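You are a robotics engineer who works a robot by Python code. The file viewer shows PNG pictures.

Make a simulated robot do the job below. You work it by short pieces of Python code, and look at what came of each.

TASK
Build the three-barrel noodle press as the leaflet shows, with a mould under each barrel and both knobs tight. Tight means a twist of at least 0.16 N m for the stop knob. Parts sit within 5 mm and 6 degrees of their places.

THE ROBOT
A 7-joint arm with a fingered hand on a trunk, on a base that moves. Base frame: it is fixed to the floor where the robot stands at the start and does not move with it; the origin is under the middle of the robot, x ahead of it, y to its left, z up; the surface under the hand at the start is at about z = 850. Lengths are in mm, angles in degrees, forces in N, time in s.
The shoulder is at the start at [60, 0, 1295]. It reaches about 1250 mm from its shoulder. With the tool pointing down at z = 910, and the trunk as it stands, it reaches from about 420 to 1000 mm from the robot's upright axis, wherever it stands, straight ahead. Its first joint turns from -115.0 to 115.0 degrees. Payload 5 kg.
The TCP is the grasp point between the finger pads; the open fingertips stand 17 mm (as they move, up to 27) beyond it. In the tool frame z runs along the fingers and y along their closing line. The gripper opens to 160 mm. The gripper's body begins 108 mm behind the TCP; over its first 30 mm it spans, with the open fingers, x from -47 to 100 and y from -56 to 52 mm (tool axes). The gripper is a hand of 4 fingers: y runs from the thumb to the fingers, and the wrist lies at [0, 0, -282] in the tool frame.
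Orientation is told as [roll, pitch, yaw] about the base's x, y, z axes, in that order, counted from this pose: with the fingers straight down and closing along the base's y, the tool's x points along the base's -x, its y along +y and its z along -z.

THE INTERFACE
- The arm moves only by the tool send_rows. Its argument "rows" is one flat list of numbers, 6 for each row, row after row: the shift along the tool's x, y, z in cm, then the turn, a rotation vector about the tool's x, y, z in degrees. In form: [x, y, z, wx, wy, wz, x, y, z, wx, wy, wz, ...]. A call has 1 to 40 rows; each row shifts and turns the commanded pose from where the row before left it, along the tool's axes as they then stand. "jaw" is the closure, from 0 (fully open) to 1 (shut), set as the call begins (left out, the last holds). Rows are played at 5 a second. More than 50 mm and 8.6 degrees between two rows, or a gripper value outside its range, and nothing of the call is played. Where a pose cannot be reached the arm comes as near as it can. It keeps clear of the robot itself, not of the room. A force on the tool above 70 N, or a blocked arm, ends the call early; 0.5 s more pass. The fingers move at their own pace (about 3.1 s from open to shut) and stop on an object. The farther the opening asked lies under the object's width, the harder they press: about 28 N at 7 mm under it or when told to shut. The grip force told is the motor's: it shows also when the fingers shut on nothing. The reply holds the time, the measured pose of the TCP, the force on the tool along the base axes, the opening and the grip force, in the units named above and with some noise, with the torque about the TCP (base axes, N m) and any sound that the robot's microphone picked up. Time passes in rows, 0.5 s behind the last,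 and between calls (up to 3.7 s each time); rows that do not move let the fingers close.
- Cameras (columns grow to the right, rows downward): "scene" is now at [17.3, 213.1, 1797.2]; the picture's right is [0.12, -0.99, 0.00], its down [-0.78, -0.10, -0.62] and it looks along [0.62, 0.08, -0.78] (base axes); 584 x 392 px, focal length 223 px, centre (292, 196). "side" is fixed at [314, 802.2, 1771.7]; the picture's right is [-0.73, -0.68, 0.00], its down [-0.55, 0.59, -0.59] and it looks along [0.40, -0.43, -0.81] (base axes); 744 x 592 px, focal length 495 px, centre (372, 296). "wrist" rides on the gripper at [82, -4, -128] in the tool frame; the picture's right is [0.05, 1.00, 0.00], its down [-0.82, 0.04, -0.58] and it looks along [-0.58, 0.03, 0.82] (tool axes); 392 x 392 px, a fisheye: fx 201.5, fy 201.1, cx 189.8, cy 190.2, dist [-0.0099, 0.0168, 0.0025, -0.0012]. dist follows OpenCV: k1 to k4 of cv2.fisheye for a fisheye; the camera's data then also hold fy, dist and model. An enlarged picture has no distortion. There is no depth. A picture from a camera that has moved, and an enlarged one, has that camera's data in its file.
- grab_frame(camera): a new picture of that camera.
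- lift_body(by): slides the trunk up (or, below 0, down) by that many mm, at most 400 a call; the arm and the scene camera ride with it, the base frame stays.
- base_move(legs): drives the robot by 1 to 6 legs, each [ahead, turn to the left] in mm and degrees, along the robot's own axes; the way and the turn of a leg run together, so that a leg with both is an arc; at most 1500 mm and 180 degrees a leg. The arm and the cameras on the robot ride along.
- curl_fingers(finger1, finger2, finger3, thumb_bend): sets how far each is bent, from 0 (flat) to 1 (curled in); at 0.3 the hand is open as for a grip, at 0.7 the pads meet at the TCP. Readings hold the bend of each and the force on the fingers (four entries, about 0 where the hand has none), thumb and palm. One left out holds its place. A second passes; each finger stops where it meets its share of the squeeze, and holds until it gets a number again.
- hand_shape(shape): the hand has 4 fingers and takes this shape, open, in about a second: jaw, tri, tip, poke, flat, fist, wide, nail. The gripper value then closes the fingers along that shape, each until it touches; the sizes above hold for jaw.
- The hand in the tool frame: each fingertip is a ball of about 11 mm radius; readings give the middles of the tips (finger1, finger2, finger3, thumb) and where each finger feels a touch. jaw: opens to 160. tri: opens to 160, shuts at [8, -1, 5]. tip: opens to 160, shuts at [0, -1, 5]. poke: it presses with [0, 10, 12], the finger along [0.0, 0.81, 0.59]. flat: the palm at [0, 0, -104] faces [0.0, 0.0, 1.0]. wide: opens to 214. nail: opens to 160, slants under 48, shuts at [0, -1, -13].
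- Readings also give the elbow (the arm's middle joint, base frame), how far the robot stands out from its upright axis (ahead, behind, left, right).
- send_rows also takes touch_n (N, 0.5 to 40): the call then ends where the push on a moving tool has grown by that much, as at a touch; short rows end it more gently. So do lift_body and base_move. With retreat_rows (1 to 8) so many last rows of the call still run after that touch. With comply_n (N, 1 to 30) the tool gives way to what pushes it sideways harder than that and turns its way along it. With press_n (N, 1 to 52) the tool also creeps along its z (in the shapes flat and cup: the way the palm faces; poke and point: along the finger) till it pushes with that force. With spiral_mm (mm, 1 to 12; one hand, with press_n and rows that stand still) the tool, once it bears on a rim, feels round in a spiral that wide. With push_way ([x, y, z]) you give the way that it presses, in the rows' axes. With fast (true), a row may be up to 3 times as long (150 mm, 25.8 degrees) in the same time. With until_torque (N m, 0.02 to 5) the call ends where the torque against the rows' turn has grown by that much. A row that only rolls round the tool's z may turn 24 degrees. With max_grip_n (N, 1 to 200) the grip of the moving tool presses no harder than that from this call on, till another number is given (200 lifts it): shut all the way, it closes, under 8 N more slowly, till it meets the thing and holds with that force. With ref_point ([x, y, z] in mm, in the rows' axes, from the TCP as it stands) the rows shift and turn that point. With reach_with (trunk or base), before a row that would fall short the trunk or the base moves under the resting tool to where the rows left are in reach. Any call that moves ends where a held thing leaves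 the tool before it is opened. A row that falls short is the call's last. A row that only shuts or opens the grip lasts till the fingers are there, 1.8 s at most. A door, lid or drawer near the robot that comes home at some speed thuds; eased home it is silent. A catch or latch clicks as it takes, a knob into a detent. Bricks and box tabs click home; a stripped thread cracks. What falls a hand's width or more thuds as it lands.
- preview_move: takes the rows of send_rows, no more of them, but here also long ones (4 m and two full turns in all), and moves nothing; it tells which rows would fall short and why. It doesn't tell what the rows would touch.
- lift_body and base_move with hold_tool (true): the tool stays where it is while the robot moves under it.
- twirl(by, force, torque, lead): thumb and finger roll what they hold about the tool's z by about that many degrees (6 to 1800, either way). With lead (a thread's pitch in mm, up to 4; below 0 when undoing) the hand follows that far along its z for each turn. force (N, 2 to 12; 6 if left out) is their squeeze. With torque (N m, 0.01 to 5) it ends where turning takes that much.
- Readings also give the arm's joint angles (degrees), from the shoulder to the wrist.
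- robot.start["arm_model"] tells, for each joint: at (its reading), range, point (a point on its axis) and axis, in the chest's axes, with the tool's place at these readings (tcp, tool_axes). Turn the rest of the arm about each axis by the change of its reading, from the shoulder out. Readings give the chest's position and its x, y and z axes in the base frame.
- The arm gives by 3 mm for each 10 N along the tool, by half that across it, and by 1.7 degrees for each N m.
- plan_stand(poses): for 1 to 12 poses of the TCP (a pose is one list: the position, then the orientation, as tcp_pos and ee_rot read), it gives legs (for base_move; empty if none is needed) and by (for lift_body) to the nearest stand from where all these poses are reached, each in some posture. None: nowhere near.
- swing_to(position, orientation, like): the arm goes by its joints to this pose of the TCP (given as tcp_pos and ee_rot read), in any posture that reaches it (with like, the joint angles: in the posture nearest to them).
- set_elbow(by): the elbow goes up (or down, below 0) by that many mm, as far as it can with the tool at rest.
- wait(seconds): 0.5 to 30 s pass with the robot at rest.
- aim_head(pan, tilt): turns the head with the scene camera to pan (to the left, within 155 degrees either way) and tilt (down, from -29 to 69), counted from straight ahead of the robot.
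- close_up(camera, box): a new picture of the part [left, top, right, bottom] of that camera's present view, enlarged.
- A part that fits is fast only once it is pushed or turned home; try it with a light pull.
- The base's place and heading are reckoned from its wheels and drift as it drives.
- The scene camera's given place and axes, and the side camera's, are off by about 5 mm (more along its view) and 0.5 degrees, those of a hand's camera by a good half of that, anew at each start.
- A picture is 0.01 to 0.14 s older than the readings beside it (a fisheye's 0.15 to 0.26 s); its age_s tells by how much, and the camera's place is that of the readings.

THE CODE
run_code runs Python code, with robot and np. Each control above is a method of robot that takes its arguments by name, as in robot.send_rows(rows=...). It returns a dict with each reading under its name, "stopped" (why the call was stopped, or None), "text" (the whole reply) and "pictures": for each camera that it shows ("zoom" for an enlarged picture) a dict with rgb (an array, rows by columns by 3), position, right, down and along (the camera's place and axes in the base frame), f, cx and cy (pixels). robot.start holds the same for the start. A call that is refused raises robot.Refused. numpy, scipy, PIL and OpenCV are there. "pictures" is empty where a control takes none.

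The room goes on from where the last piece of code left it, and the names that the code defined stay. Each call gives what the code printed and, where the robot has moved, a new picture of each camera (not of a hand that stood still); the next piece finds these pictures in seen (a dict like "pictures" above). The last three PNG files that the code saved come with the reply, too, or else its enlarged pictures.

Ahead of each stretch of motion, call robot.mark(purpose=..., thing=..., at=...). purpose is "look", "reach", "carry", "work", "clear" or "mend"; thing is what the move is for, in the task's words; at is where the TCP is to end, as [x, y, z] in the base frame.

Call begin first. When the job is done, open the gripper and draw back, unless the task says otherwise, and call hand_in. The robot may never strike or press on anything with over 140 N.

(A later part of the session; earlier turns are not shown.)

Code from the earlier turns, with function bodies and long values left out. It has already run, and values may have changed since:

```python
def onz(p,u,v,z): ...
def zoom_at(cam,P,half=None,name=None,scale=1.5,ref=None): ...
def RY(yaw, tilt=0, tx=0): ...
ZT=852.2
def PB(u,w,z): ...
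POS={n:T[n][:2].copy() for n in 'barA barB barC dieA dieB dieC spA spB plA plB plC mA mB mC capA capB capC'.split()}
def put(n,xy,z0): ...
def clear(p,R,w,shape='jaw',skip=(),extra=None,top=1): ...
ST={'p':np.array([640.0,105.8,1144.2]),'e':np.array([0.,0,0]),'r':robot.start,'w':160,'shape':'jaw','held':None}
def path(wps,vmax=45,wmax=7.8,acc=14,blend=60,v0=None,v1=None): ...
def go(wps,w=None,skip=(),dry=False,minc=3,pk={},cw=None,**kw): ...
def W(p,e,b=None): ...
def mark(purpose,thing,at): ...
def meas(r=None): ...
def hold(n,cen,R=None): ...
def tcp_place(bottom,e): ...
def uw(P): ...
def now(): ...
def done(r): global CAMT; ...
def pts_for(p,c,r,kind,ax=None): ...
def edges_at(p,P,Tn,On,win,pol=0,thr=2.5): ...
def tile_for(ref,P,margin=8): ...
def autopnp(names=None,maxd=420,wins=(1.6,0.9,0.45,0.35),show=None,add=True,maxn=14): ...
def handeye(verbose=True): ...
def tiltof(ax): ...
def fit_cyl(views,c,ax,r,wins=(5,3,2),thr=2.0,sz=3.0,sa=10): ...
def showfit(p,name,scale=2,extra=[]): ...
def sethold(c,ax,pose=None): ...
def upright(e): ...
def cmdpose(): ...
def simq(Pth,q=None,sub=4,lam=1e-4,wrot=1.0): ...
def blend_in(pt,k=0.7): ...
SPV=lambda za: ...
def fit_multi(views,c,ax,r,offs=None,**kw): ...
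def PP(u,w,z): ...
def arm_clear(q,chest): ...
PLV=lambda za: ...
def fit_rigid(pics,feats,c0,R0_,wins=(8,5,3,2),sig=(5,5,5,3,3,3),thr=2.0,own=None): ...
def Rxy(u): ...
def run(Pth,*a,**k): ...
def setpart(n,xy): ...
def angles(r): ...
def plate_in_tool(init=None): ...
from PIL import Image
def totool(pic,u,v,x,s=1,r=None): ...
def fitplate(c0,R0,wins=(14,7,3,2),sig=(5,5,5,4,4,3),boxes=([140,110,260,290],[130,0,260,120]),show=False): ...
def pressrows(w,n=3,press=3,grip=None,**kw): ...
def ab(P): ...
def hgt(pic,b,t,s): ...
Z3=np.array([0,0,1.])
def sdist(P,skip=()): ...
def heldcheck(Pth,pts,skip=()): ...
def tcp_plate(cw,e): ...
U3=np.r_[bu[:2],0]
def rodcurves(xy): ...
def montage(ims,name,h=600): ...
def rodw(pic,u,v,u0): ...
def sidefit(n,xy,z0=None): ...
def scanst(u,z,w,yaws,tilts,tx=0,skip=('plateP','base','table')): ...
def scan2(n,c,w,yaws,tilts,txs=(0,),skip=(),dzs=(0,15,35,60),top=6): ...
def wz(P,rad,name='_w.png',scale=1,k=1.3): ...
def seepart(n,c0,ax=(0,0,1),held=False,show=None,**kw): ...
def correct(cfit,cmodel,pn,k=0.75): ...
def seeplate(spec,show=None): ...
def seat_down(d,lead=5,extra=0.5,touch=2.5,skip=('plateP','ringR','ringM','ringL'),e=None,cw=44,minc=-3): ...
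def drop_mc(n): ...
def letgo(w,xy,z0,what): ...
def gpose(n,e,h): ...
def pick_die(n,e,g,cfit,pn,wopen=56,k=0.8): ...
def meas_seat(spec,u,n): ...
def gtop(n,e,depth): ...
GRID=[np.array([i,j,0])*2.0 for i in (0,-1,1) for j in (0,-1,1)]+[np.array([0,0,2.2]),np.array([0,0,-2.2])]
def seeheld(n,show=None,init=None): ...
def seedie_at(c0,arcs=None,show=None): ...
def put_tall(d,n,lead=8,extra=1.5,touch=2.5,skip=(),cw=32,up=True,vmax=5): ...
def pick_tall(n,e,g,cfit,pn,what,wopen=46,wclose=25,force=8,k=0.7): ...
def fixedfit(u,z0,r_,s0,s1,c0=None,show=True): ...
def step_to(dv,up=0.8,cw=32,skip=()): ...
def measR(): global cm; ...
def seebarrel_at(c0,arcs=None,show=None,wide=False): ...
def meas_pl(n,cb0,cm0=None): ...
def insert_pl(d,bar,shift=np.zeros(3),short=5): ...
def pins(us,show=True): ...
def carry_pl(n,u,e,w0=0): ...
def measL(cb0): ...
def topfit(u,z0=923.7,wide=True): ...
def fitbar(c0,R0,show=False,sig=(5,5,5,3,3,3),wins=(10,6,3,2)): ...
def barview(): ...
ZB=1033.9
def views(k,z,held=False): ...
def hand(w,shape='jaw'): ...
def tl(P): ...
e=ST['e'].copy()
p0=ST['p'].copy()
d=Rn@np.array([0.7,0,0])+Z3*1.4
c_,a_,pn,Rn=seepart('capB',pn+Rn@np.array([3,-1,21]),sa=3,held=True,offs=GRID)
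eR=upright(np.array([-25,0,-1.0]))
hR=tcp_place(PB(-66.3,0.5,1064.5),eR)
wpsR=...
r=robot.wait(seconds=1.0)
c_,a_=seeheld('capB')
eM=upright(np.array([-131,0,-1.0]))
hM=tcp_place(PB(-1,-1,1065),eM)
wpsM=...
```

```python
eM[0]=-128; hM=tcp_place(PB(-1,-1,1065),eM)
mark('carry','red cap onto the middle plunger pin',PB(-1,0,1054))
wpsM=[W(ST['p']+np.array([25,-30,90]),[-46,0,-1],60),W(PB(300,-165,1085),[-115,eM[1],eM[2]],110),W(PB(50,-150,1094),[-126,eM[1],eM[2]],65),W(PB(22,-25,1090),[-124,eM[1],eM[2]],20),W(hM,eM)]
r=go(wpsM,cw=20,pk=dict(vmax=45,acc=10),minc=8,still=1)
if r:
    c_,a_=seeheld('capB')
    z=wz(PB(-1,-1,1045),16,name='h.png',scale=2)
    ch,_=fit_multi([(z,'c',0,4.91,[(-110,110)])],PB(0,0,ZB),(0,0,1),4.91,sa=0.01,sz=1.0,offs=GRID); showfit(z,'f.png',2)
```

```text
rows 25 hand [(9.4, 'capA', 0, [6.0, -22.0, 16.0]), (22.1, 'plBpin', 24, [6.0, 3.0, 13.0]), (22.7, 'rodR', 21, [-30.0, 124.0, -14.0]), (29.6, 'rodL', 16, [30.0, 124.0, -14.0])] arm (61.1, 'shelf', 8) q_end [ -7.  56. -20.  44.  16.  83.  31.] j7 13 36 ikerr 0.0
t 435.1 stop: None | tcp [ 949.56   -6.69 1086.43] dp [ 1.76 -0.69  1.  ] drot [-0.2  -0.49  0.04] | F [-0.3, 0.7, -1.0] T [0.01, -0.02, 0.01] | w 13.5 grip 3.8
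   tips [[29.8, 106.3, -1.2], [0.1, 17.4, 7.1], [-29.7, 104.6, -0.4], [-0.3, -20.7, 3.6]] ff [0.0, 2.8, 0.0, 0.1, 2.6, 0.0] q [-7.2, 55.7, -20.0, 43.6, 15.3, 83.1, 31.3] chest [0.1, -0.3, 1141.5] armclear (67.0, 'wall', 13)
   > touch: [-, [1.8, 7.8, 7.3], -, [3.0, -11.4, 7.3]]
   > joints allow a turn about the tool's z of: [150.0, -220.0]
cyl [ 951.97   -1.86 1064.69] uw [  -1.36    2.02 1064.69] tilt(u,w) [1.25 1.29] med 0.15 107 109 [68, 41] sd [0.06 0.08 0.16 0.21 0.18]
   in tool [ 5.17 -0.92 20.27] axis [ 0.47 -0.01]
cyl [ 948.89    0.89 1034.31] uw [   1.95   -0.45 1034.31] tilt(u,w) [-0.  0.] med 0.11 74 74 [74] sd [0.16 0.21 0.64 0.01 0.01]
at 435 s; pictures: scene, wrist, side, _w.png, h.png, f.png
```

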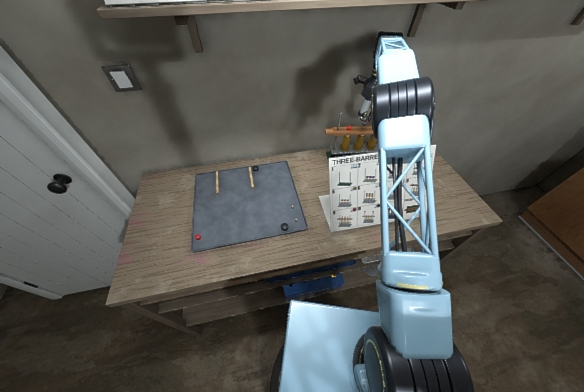

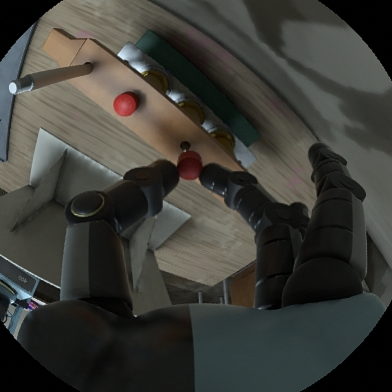

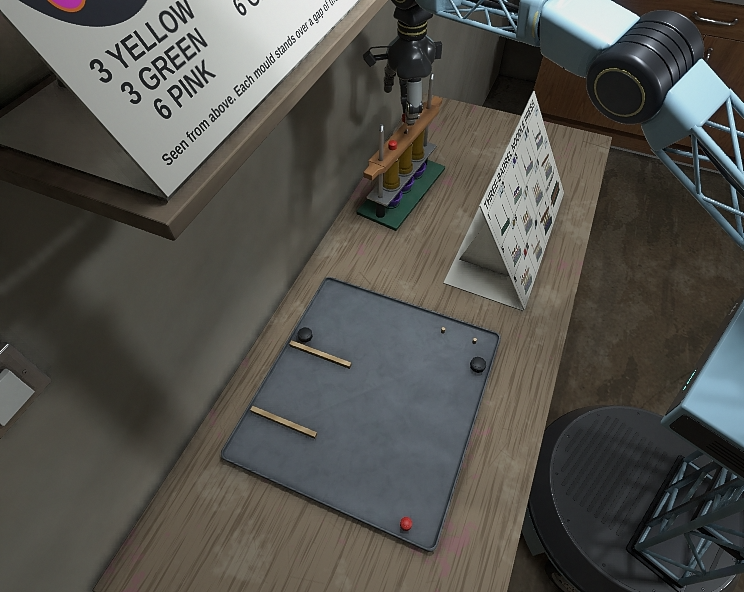

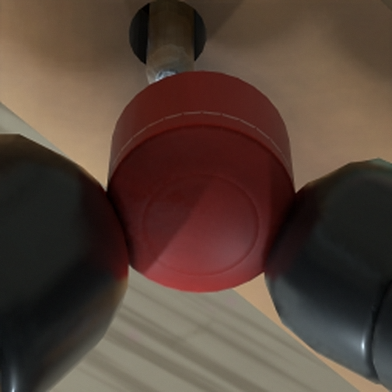

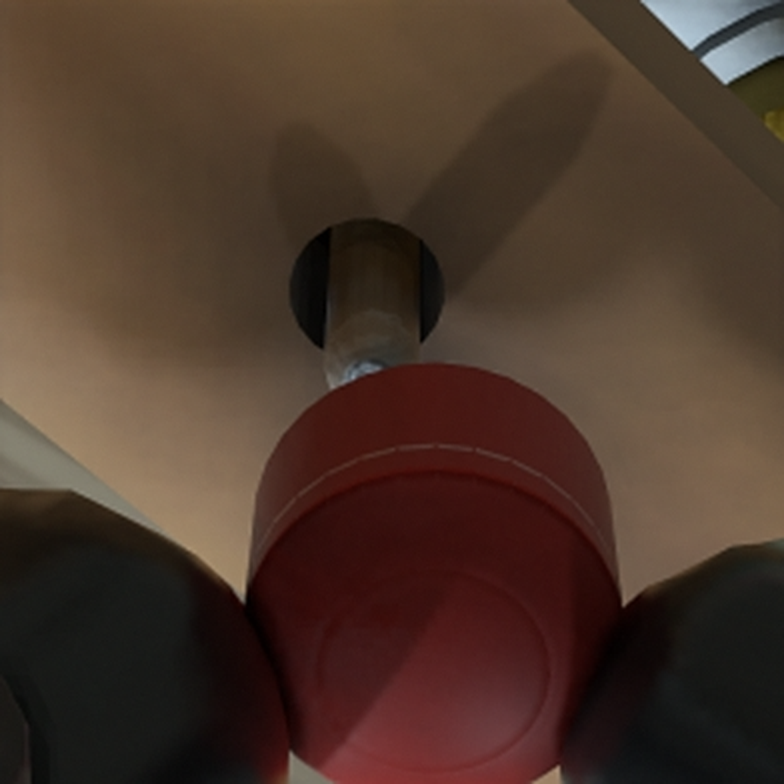

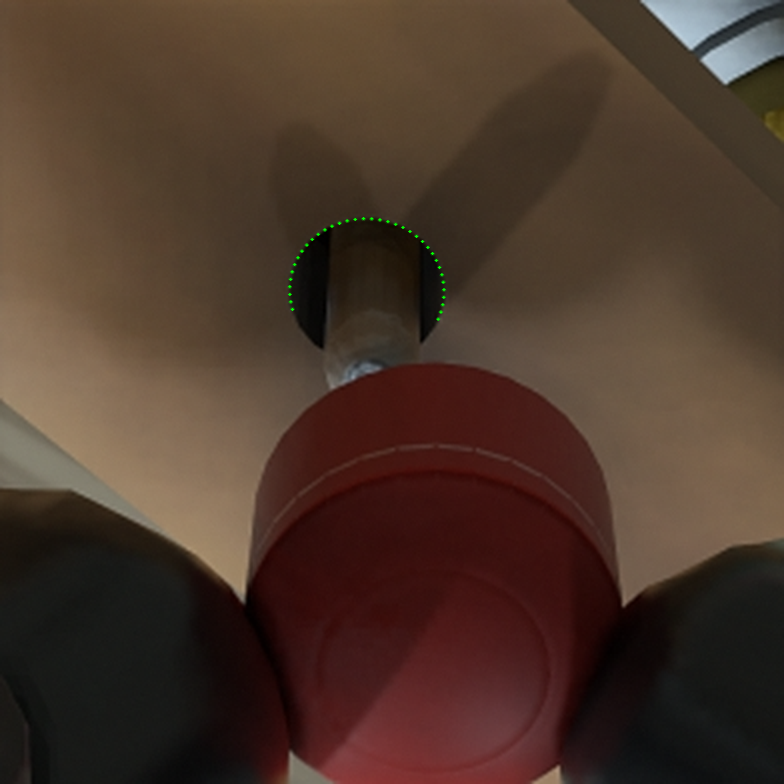

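```python
pin=onz(z,369.5/2-.25,384/2-.25,ch[2]+9.3); print(uw(pin),uw(pin)-uw(ch),uw(pin)-uw(c_))
dv=pin-c_+Z3*3; e=ST['e'].copy()
r=go([W(ST['p']+dv*np.array([1,1,.6]),e,4),W(ST['p']+dv,e)],cw=20,pk=dict(vmax=6,acc=3),skip=('plCpin','plApin','plBpin'),minc=3,still=1)
c_,a_=seeheld('capB')
z=wz(PB(0,-0.5,1040),16,name='h.png',scale=2)
ch2,_=fit_multi([(z,'c',0,4.91,[(-60,60)])],ch,(0,0,1),4.91,sa=0.01,sz=0.05,offs=[np.array([x,y,0]) for x in(-1.5,0,1.5) for y in (-1.5,0,1.5)]); showfit(z,'f.png',2)
pin2=pin+(ch2-ch); print('d',uw(pin2)-uw(c_))
```

```text
[   0.49   -1.62 1043.61] [-1.46 -1.17  9.3 ] [  1.85  -3.64 -21.08]
rows 5 hand [(13.4, 'wbar', 4, [5.0, 5.0, 13.0]), (22.6, 'rodR', 2, [-30.0, 94.0, -33.0]), (23.1, 'wall', 0, [30.0, 124.0, -14.0])] arm (68.2, 'wall', 13) q_end [ -8.  55. -20.  47.  15.  81.  31.] j7 31 31 ikerr 0.0
t 436.6 stop: None | tcp [ 943.32   -5.16 1068.54] dp [-0.54 -0.25  1.2 ] drot [-0.2  -0.49  0.04] | F [-0.8, 0.6, 0.2] T [0.0, -0.03, 0.01] | w 13.5 grip 3.4
   tips [[30.3, 105.9, -1.0], [1.1, 15.8, 7.3], [-30.0, 106.9, -2.4], [-0.3, -20.7, 3.6]] ff [0.0, 3.1, 0.1, 0.0, 2.9, 0.0] q [-7.7, 55.1, -19.9, 47.2, 15.3, 80.3, 31.0] chest [-0.2, -0.2, 1141.5] armclear (71.5, 'wall', 13)
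   > touch: [-, [2.0, 7.5, 6.8], -, [4.3, -11.4, 6.9]]
   > joints allow a turn about the tool's z of: [150.0, -220.0]
cyl [ 946.97   -0.73 1048.52] uw [   0.75   -2.65 1048.52] tilt(u,w) [1.4  1.19] med 0.15 107 108 [67, 41] sd [0.06 0.07 0.15 0.21 0.19]
   in tool [ 5.23 -0.97 20.21] axis [ 0.47 -0.17]
cyl [ 947.49    0.85 1034.31] uw [   2.19   -1.83 1034.31] tilt(u,w) [-0. -0.] med 0.11 41 41 [41] sd [0.03 0.03 0.05 0.01 0.01]
d [-0.02 -0.35 -4.91]
at 437 s; pictures: scene, wrist, side, _w.png, h.png, f.png
```

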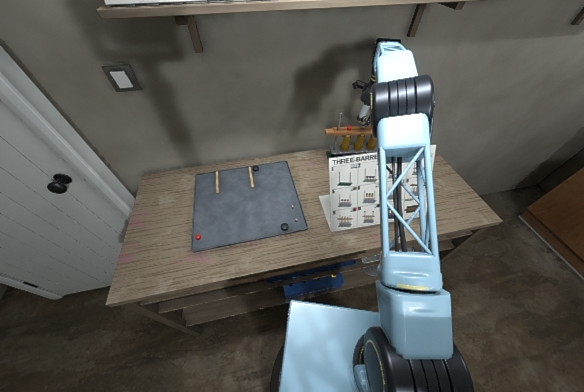

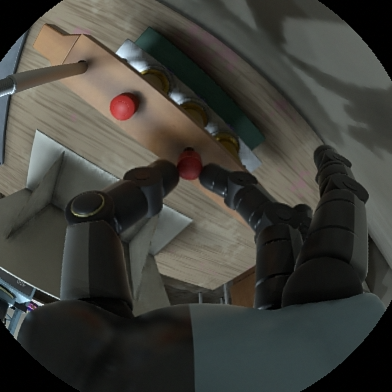

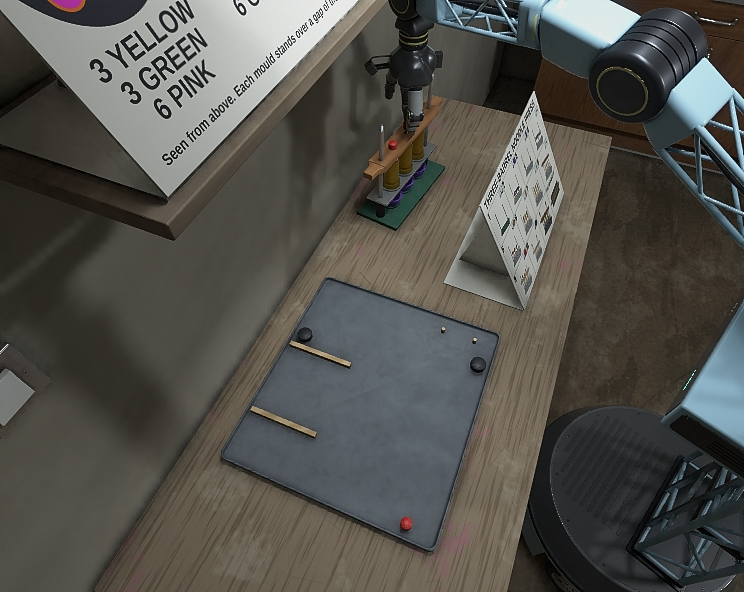

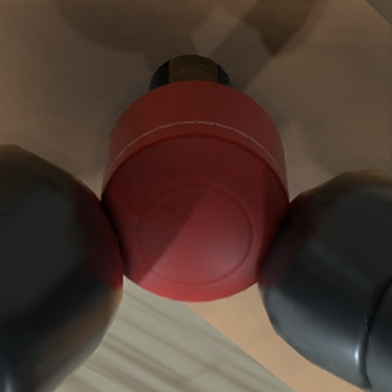

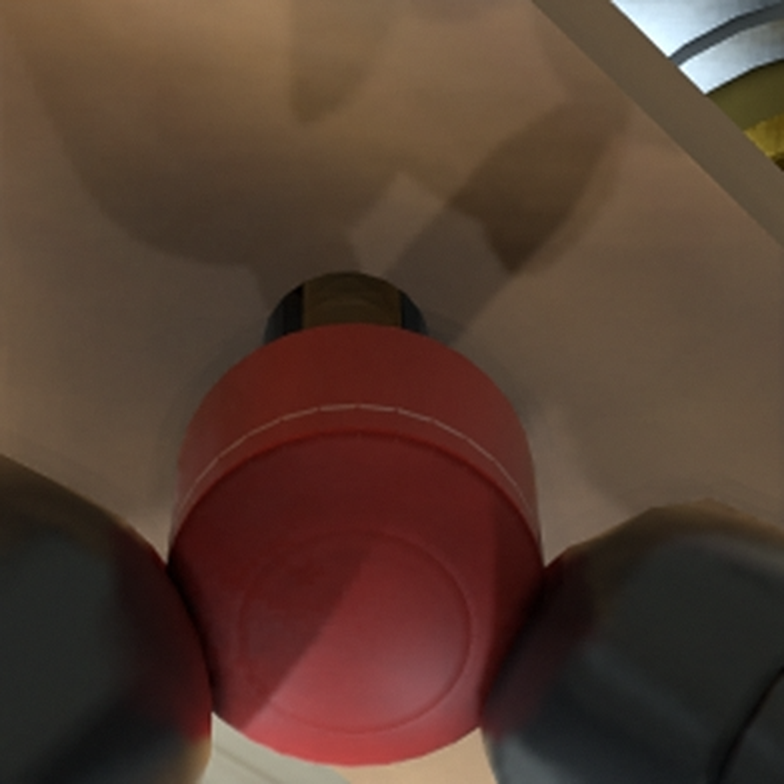

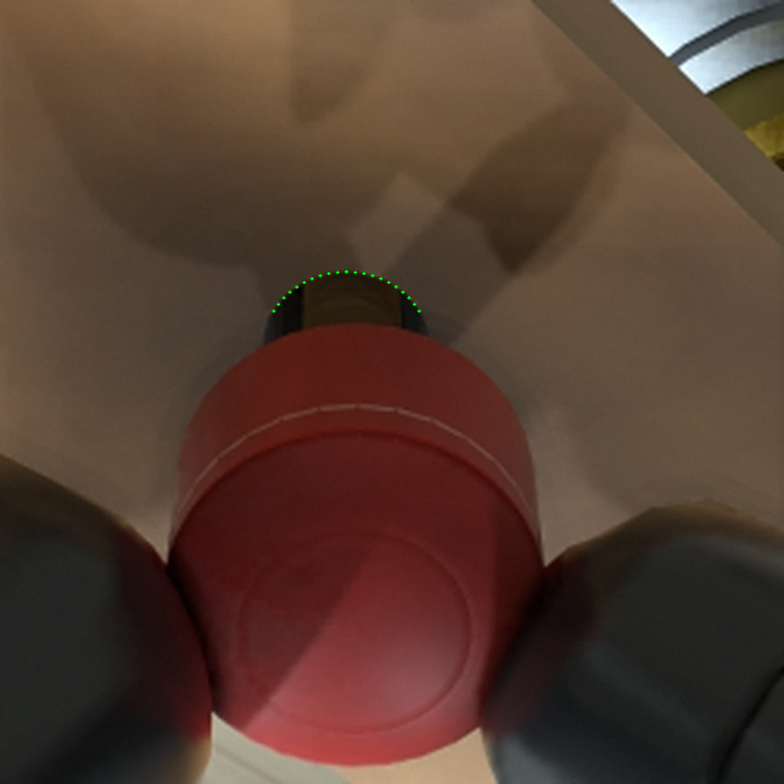

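```python
e1=ST['e']+np.array([0,-0.7,0]); dd=0.3*U3-(RY(*e1)-RY(*ST['e']))@ST['hb']; p0=ST['p'].copy(); z0=meas()[0][2]
r=run([np.r_[p0+dd-Z3*k,e1] for k in (1,2.5,4,5.5,7,9,11,12.5,13.5,14.5,15.5)],touch_n=3)
print('down',z0-meas()[0][2]); c_,a_=seeheld('capB',show='f.png')
zoom_at('side',PB(15,0,1045),half=22,name='sr.png')
```

```text
t 439.6 stop: stopped in row 11: the force on the tool changed by as much as was asked; the commanded pose now lies on the row's line, as far along as the tool got | tcp [ 944.89   -5.55 1054.44] dp [-0.54 -0.25  1.  ] drot [-0.08 -0.08  0.03] | F [0.4, -1.0, 1.5] T [0.04, 0.0, 0.0] | w 14.5 grip 8.4
   tips [[29.6, 95.9, 4.0], [0.1, 16.5, 6.3], [-29.9, 95.2, 3.8], [0.5, -20.0, 4.2]] ff [0.1, 6.6, 0.0, 0.1, 6.4, 0.0] q [-7.5, 55.5, -19.5, 48.1, 15.6, 79.1, 30.7] chest [-0.1, -0.2, 1141.5] armclear (71.6, 'wall', 13)
   > touch: [-, [1.8, 7.6, 6.1], -, [3.3, -11.4, 5.9]]
   > joints allow a turn about the tool's z of: [150.0, -220.0]
   > heard: snap
   > stopped in row 11: the force on the tool changed by as much as was asked; the commanded pose now lies on the row's line, as far along as the tool got
down 14.103974389005089
cyl [ 948.49   -1.17 1034.65] uw [   0.01   -1.25 1034.65] tilt(u,w) [0.5 0.9] med 0.24 100 108 [67, 41] sd [0.06 0.08 0.16 0.21 0.21]
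   in tool [ 5.41 -1.01 19.46] axis [0.09 0.02]
at 440 s; pictures: scene, wrist, side, _w.png, f.png, sr.png
```

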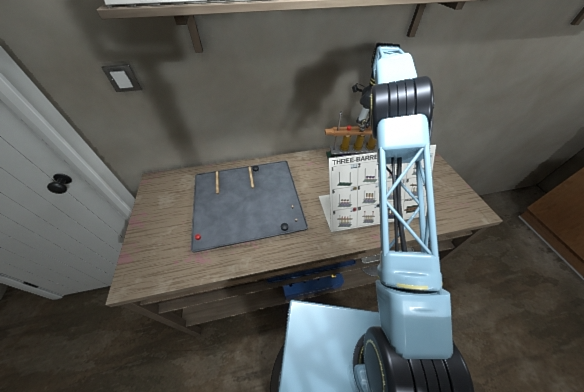

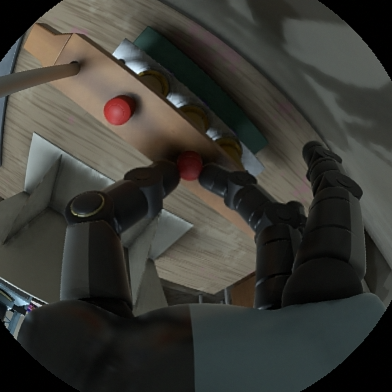

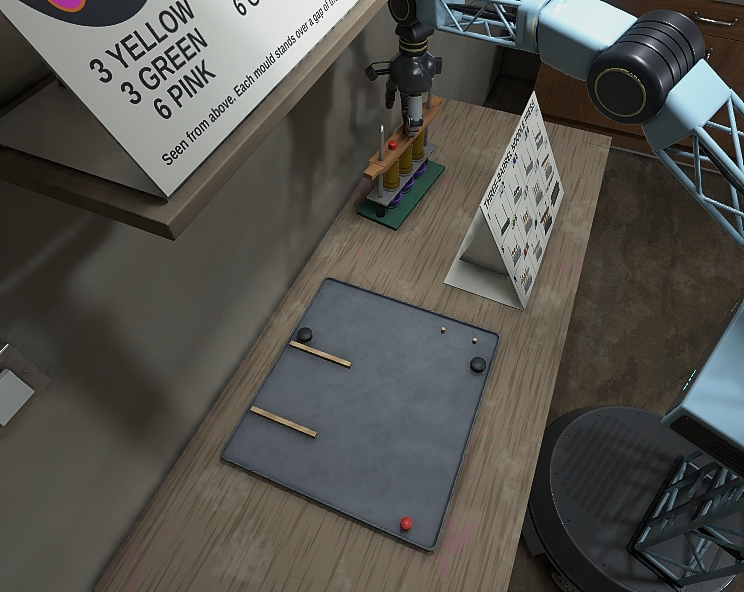

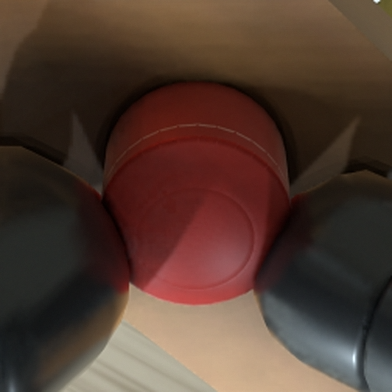

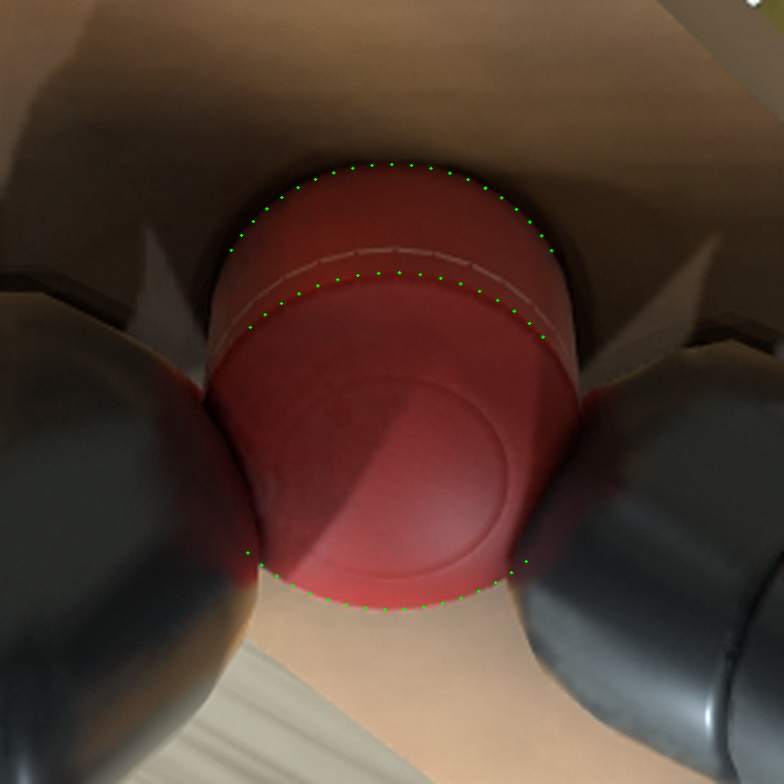

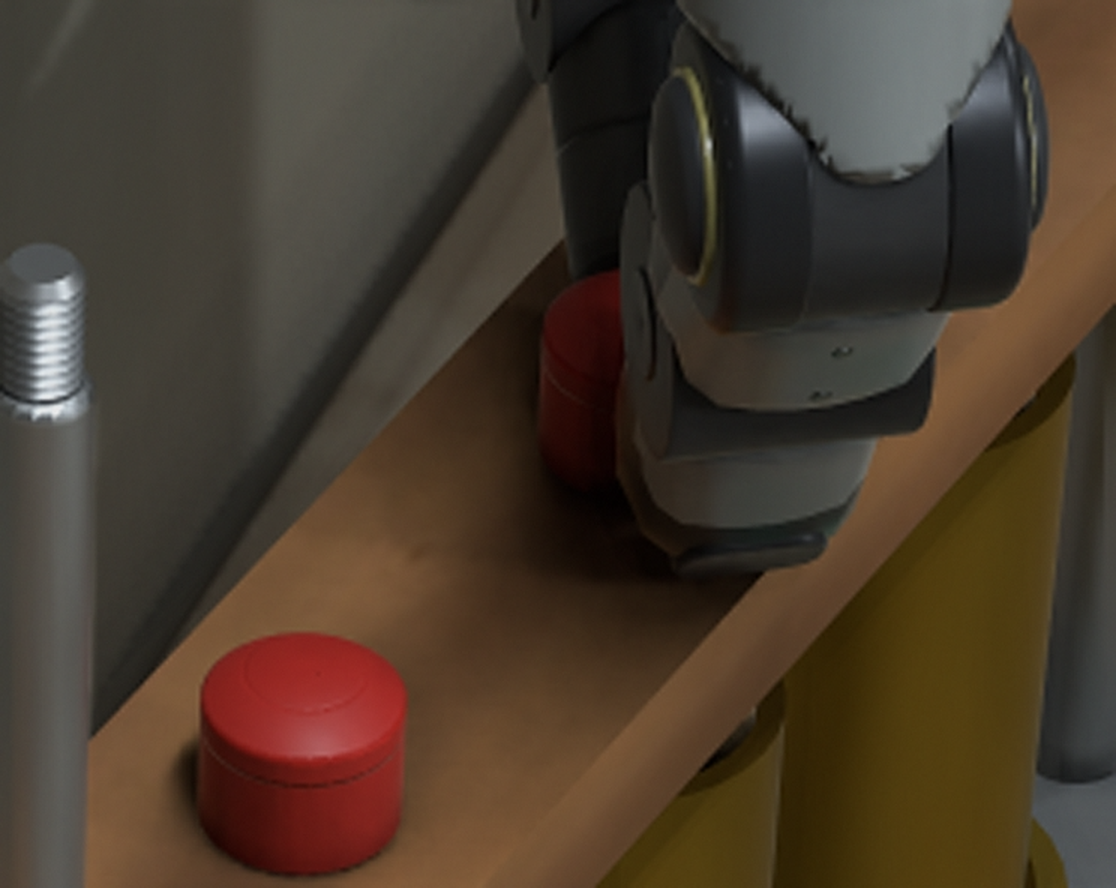

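```python
mark('work','red cap: light pull',ST['p']+Z3*2.5)
e1=ST['e'].copy(); p0=ST['p'].copy()
zA=zoom_at('side',PB(60,0,1030),half=24,name='_t.png')
r=run([np.r_[p0+Z3*k,e1] for k in (1.4,3.0)],still=2)
zB=zoom_at('side',PB(60,0,1030),half=24,name='_t.png')
montage([Image.fromarray(zA['rgb']),Image.fromarray(zB['rgb'])],'pull.png',592)
```

```text
t 440.8 stop: None | tcp [ 944.09   -5.05 1056.44] dp [-1.33  0.26  0.  ] drot [-0.16 -0.02  0.03] | F [-0.5, -1.0, -2.1] T [0.01, 0.0, 0.01] | w 14.2 grip 8.2
   tips [[30.6, 100.8, 2.4], [0.1, 16.5, 6.3], [-30.0, 100.2, 2.4], [0.5, -20.0, 4.2]] ff [0.0, 4.7, 0.1, 0.0, 4.1, 0.0] q [-7.5, 55.5, -19.5, 47.8, 15.5, 79.4, 30.8] chest [0.1, -0.3, 1141.5] armclear (70.9, 'wall', 13)
   > mean force: [0.07, -0.19, -2.24]
   > touch: [-, [1.7, 8.1, 7.5], -, [3.0, -10.5, 6.7]]
   > joints allow a turn about the tool's z of: [150.0, -220.0]
at 441 s; pictures: scene, wrist, side, _t.png, pull.png
```

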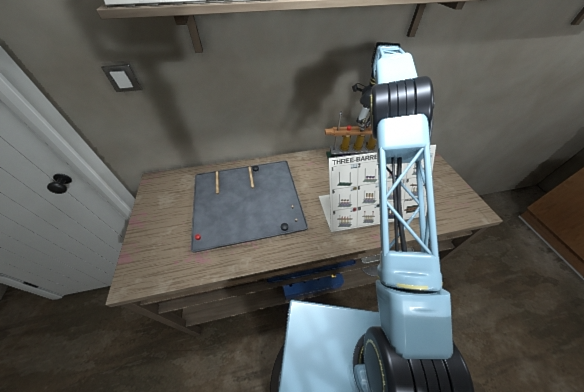

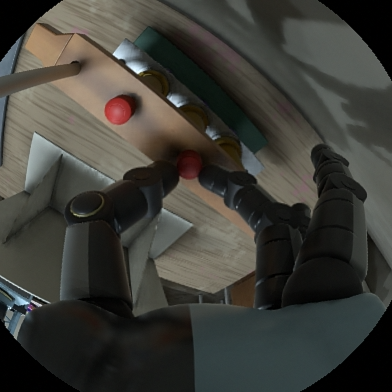

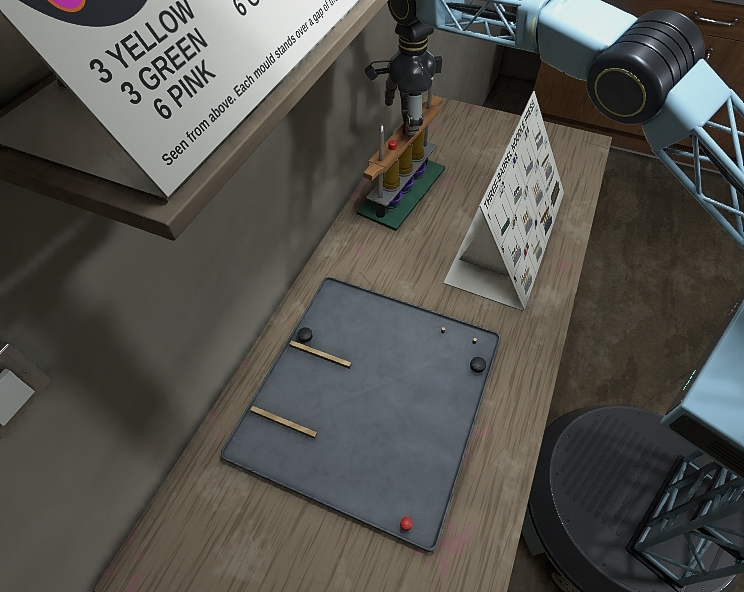

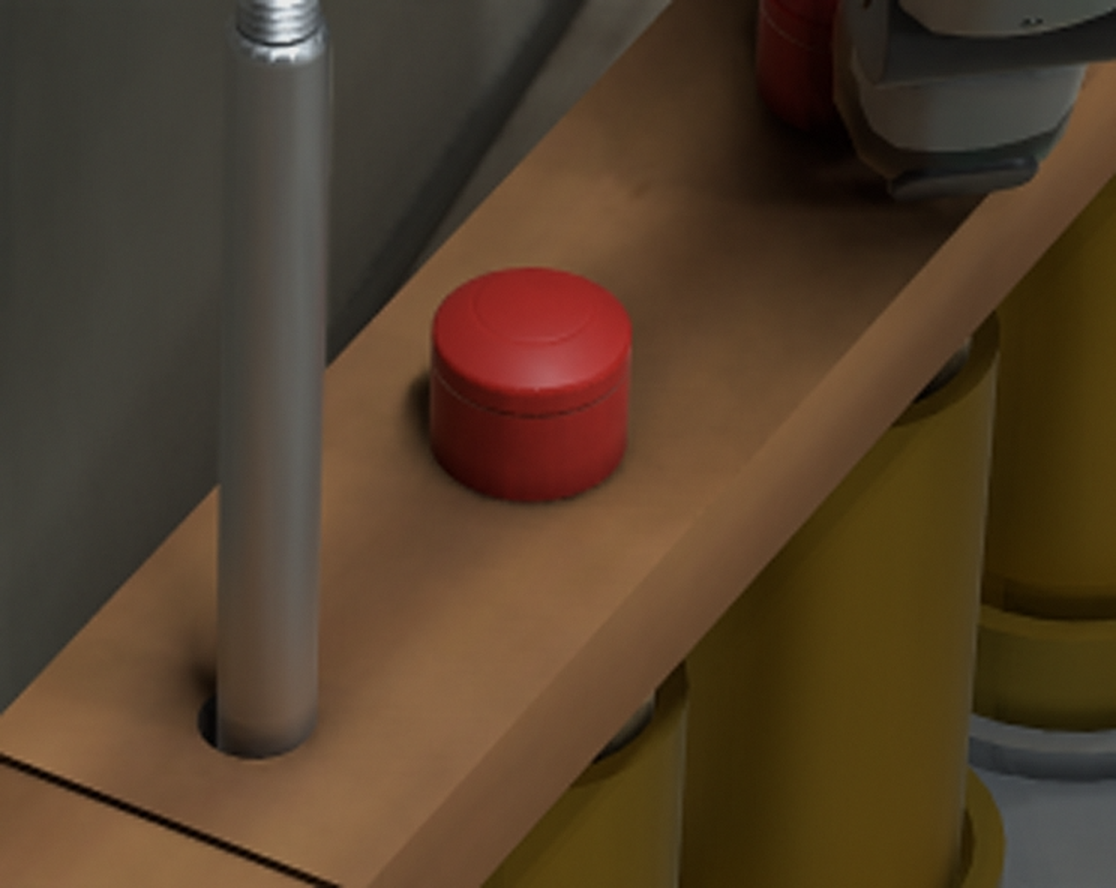

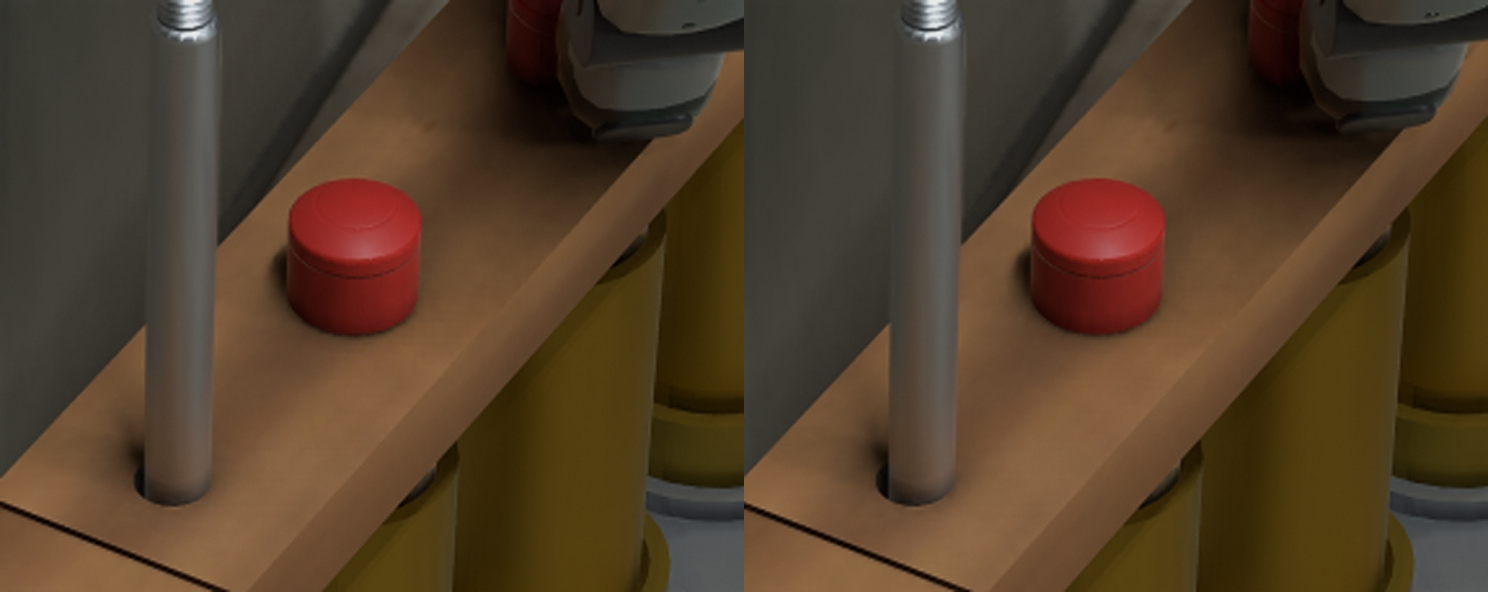

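```python
r=run([np.r_[p0+Z3*1.4,e1]],quiet=True)
drop_mc('capB'); put('capB',PB(-1,-0.5,0)[:2],ZB); ST['held']=None
mark('clear','red cap',p0+Z3*35)
r=run([np.r_[p0+Z3*1.6,e1]],w=29,quiet=True); print('opened',r['gripper_width'],r['finger forces'],r['fingertips'])
POS['capA']=np.array([395.8,633.8]); put('capA',POS['capA'],ZT)
eA=np.array([-58,0,-1.2]); gA=gpose('capA',eA,21.3); hA=gA+Z3*22
mark('reach','third red cap',gA)
wps=[W(ST['p']+Z3*36,e1,12),W(PB(25,-25,1096),[-124,0,-1],20),W(PB(55,-150,1095),[-126,0,-1],60),W(PB(300,-185,1085),[-110,0,-1],110),W(hA+np.array([25,-45,70]),[-62,0,-1.2],50),W(hA,eA)]
r=go(wps,pk=dict(vmax=45,acc=11),minc=6,skip=('capB','wbar','plBpin'),still=1)
if r:
    cA,a_,pn,Rn=seepart('capA',np.r_[POS['capA'],ZT],sa=0.3,offs=GRID,show='f.png'); print(pn,meas()[0])
    zoom_at('side',PB(0,0,1040),half=45,name='sr.png')
```

```text
opened 28.1 [0.1, 0.1, 0.0, 0.1, 0.0, 0.0] [[30.3, 123.4, -14.1], [0.0, 25.5, 7.5], [-30.0, 124.3, -13.7], [0.1, -28.0, 4.2]]
rows 26 hand [(14.2, 'rim2', 25, [6.0, 24.0, 18.0]), (20.2, 'capA', 24, [6.0, 24.0, 18.0]), (20.8, 'plB', 0, [6.0, 24.0, 18.0]), (22.5, 'rodR', 0, [-30.0, 94.0, -33.0])] arm (59.0, 'shelf', 8) q_end [-62.  42.   1.  95.  -1.  42.  31.] j7 28 34 ikerr 0.0001
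t 449.1 stop: None | tcp [391.76 632.08 894.79] dp [-4.38 -1.92 -0.71] drot [-0.09 -0.2   0.23] | F [-0.4, 0.1, 0.6] T [0.0, -0.03, -0.03] | w 28.1 grip 0.0
   tips [[30.1, 125.1, -14.6], [0.0, 25.5, 7.5], [-30.1, 124.3, -14.7], [0.1, -28.0, 4.2]] ff [0.0, 0.0, 0.0, 0.0, 0.0, 0.0] q [-61.2, 41.6, 1.7, 95.7, -3.1, 41.8, 32.5] chest [-0.2, 0.0, 1142.0] armclear (308.0, 'shelf', 5)
   > joints allow a turn about the tool's z of: [180.0, -250.0]
cyl [395.86 633.37 853.25] uw [ 732.24 -415.84  853.25] tilt(u,w) [-0.26  0.33] med 0.2 121 131 [90, 41] sd [0.07 0.08 0.19 0.17 0.2 ]
   in tool [-1.14 -0.27 41.01] axis [-0.54  1.54]
[394.61 634.08 894.25] [391.76 632.08 894.79]
at 449 s; pictures: scene, wrist, side, _w.png, f.png, sr.png
```

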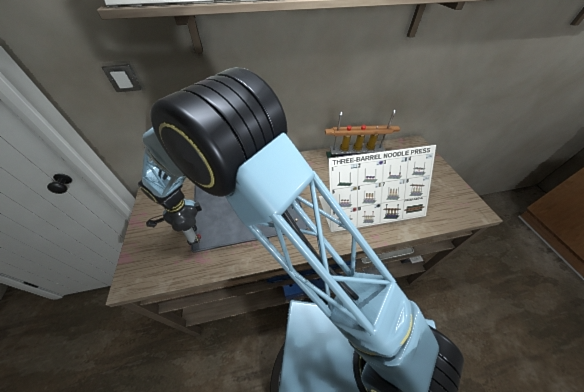

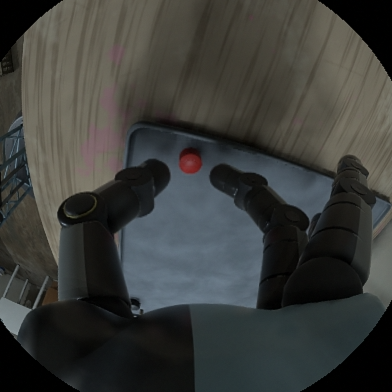

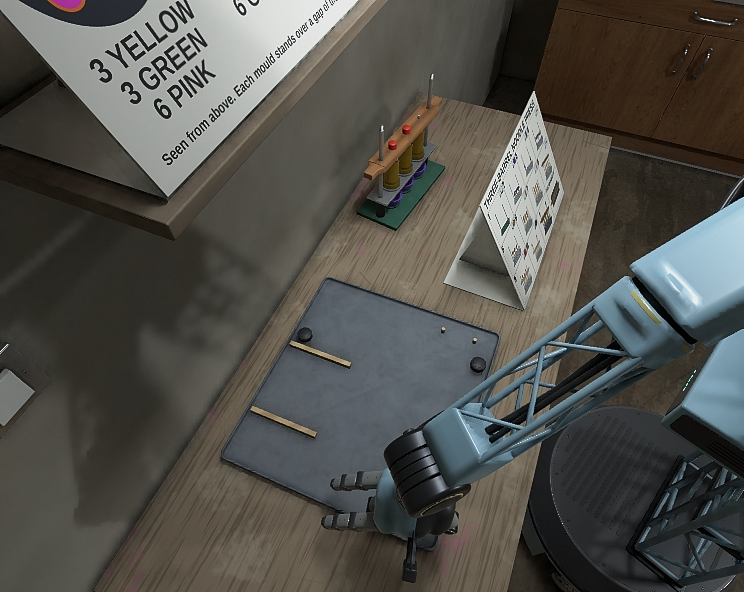

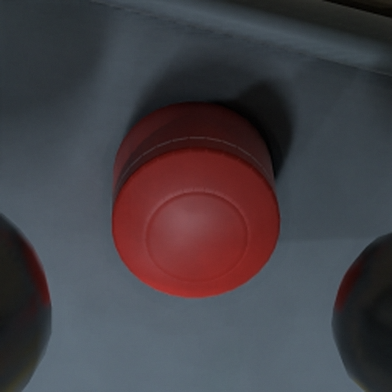

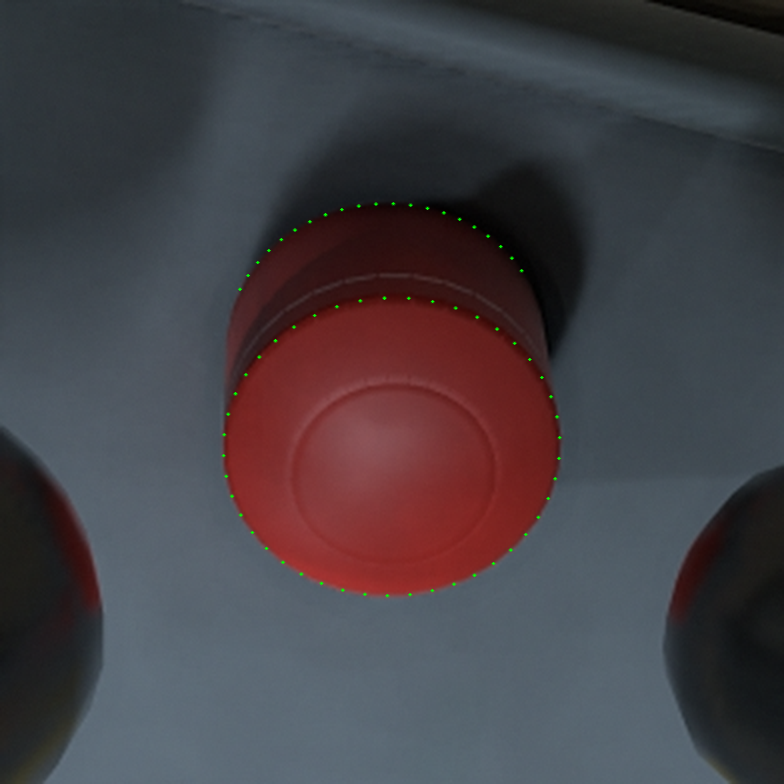

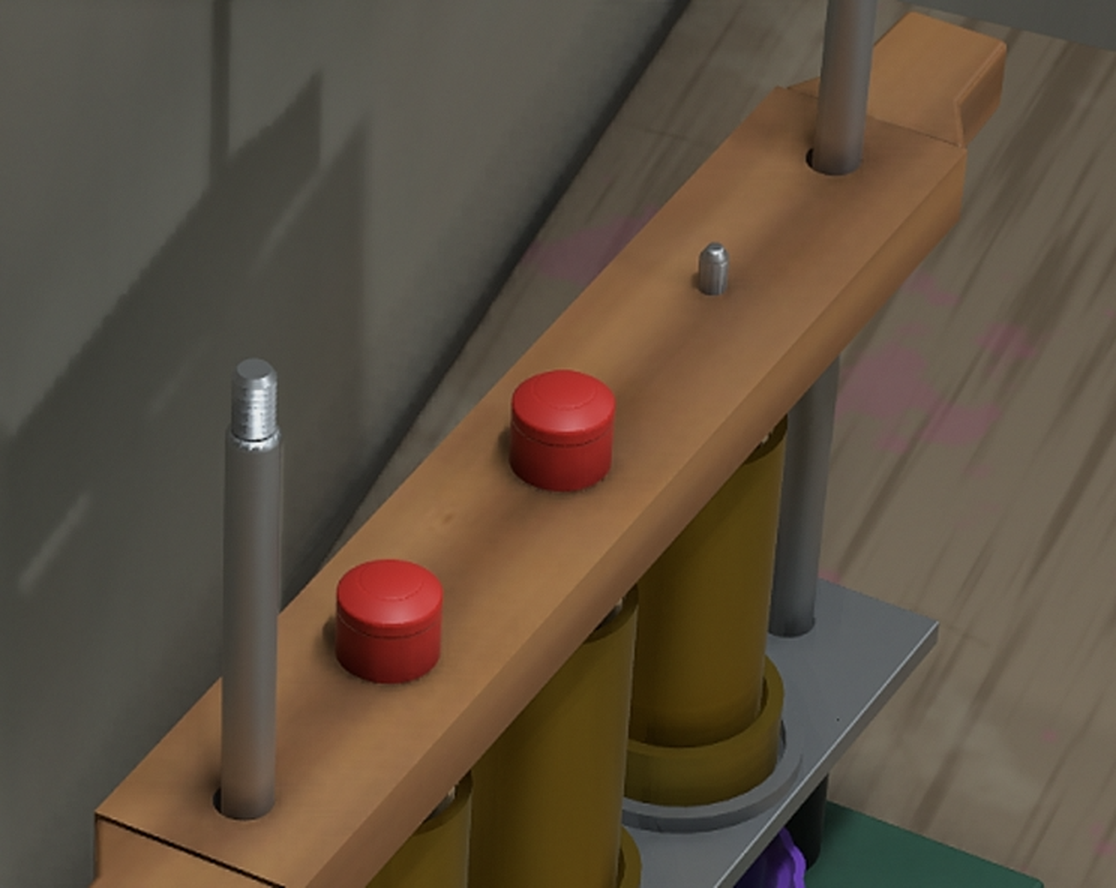

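```python
e=ST['e'].copy(); p0=ST['p'].copy()
d=Rn@np.array([-1.45-0.0,-0.27+0.8,41.7-21.6])
r=run(path([W(p0+d*np.array([1,1,.35]),e,3),W(p0+d,e)],vmax=6,acc=3),still=1)
pn,Rn=now()
cA,a_,pn,Rn=seepart('capA',pn+Rn@np.array([0,-.8,21.5]),sa=0.3,offs=GRID,show='f.png'); print(pn[2]-ZT,meas()[0][2]-ZT)
```

```text
t 450.4 stop: None | tcp [398.11 632.08 874.67] dp [ 0.33 -1.18 -0.75] drot [-0.09 -0.2   0.23] | F [0.4, -0.2, 0.4] T [0.02, 0.02, 0.03] | w 28.1 grip 0.0
   tips [[30.1, 125.1, -14.6], [0.0, 25.5, 7.5], [-30.1, 124.3, -14.7], [0.1, -28.0, 4.2]] ff [0.0, 0.1, 0.0, 0.0, 0.0, 0.0] q [-60.9, 43.2, 1.7, 95.8, -3.2, 40.0, 32.3] chest [-0.1, 0.1, 1142.0] armclear (310.8, 'brh0', 4)
   > joints allow a turn about the tool's z of: [180.0, -250.0]
cyl [396.97 630.74 850.65] uw [ 729.44 -415.28  850.65] tilt(u,w) [-0.47 -0.01] med 0.36 116 131 [90, 41] sd [0.07 0.09 0.18 0.17 0.18]
   in tool [-0.37 -1.63 23.77] axis [-0.62  1.28]
22.255237529392957 22.473596805674674
at 450 s; pictures: scene, wrist, side, _w.png, f.png
```

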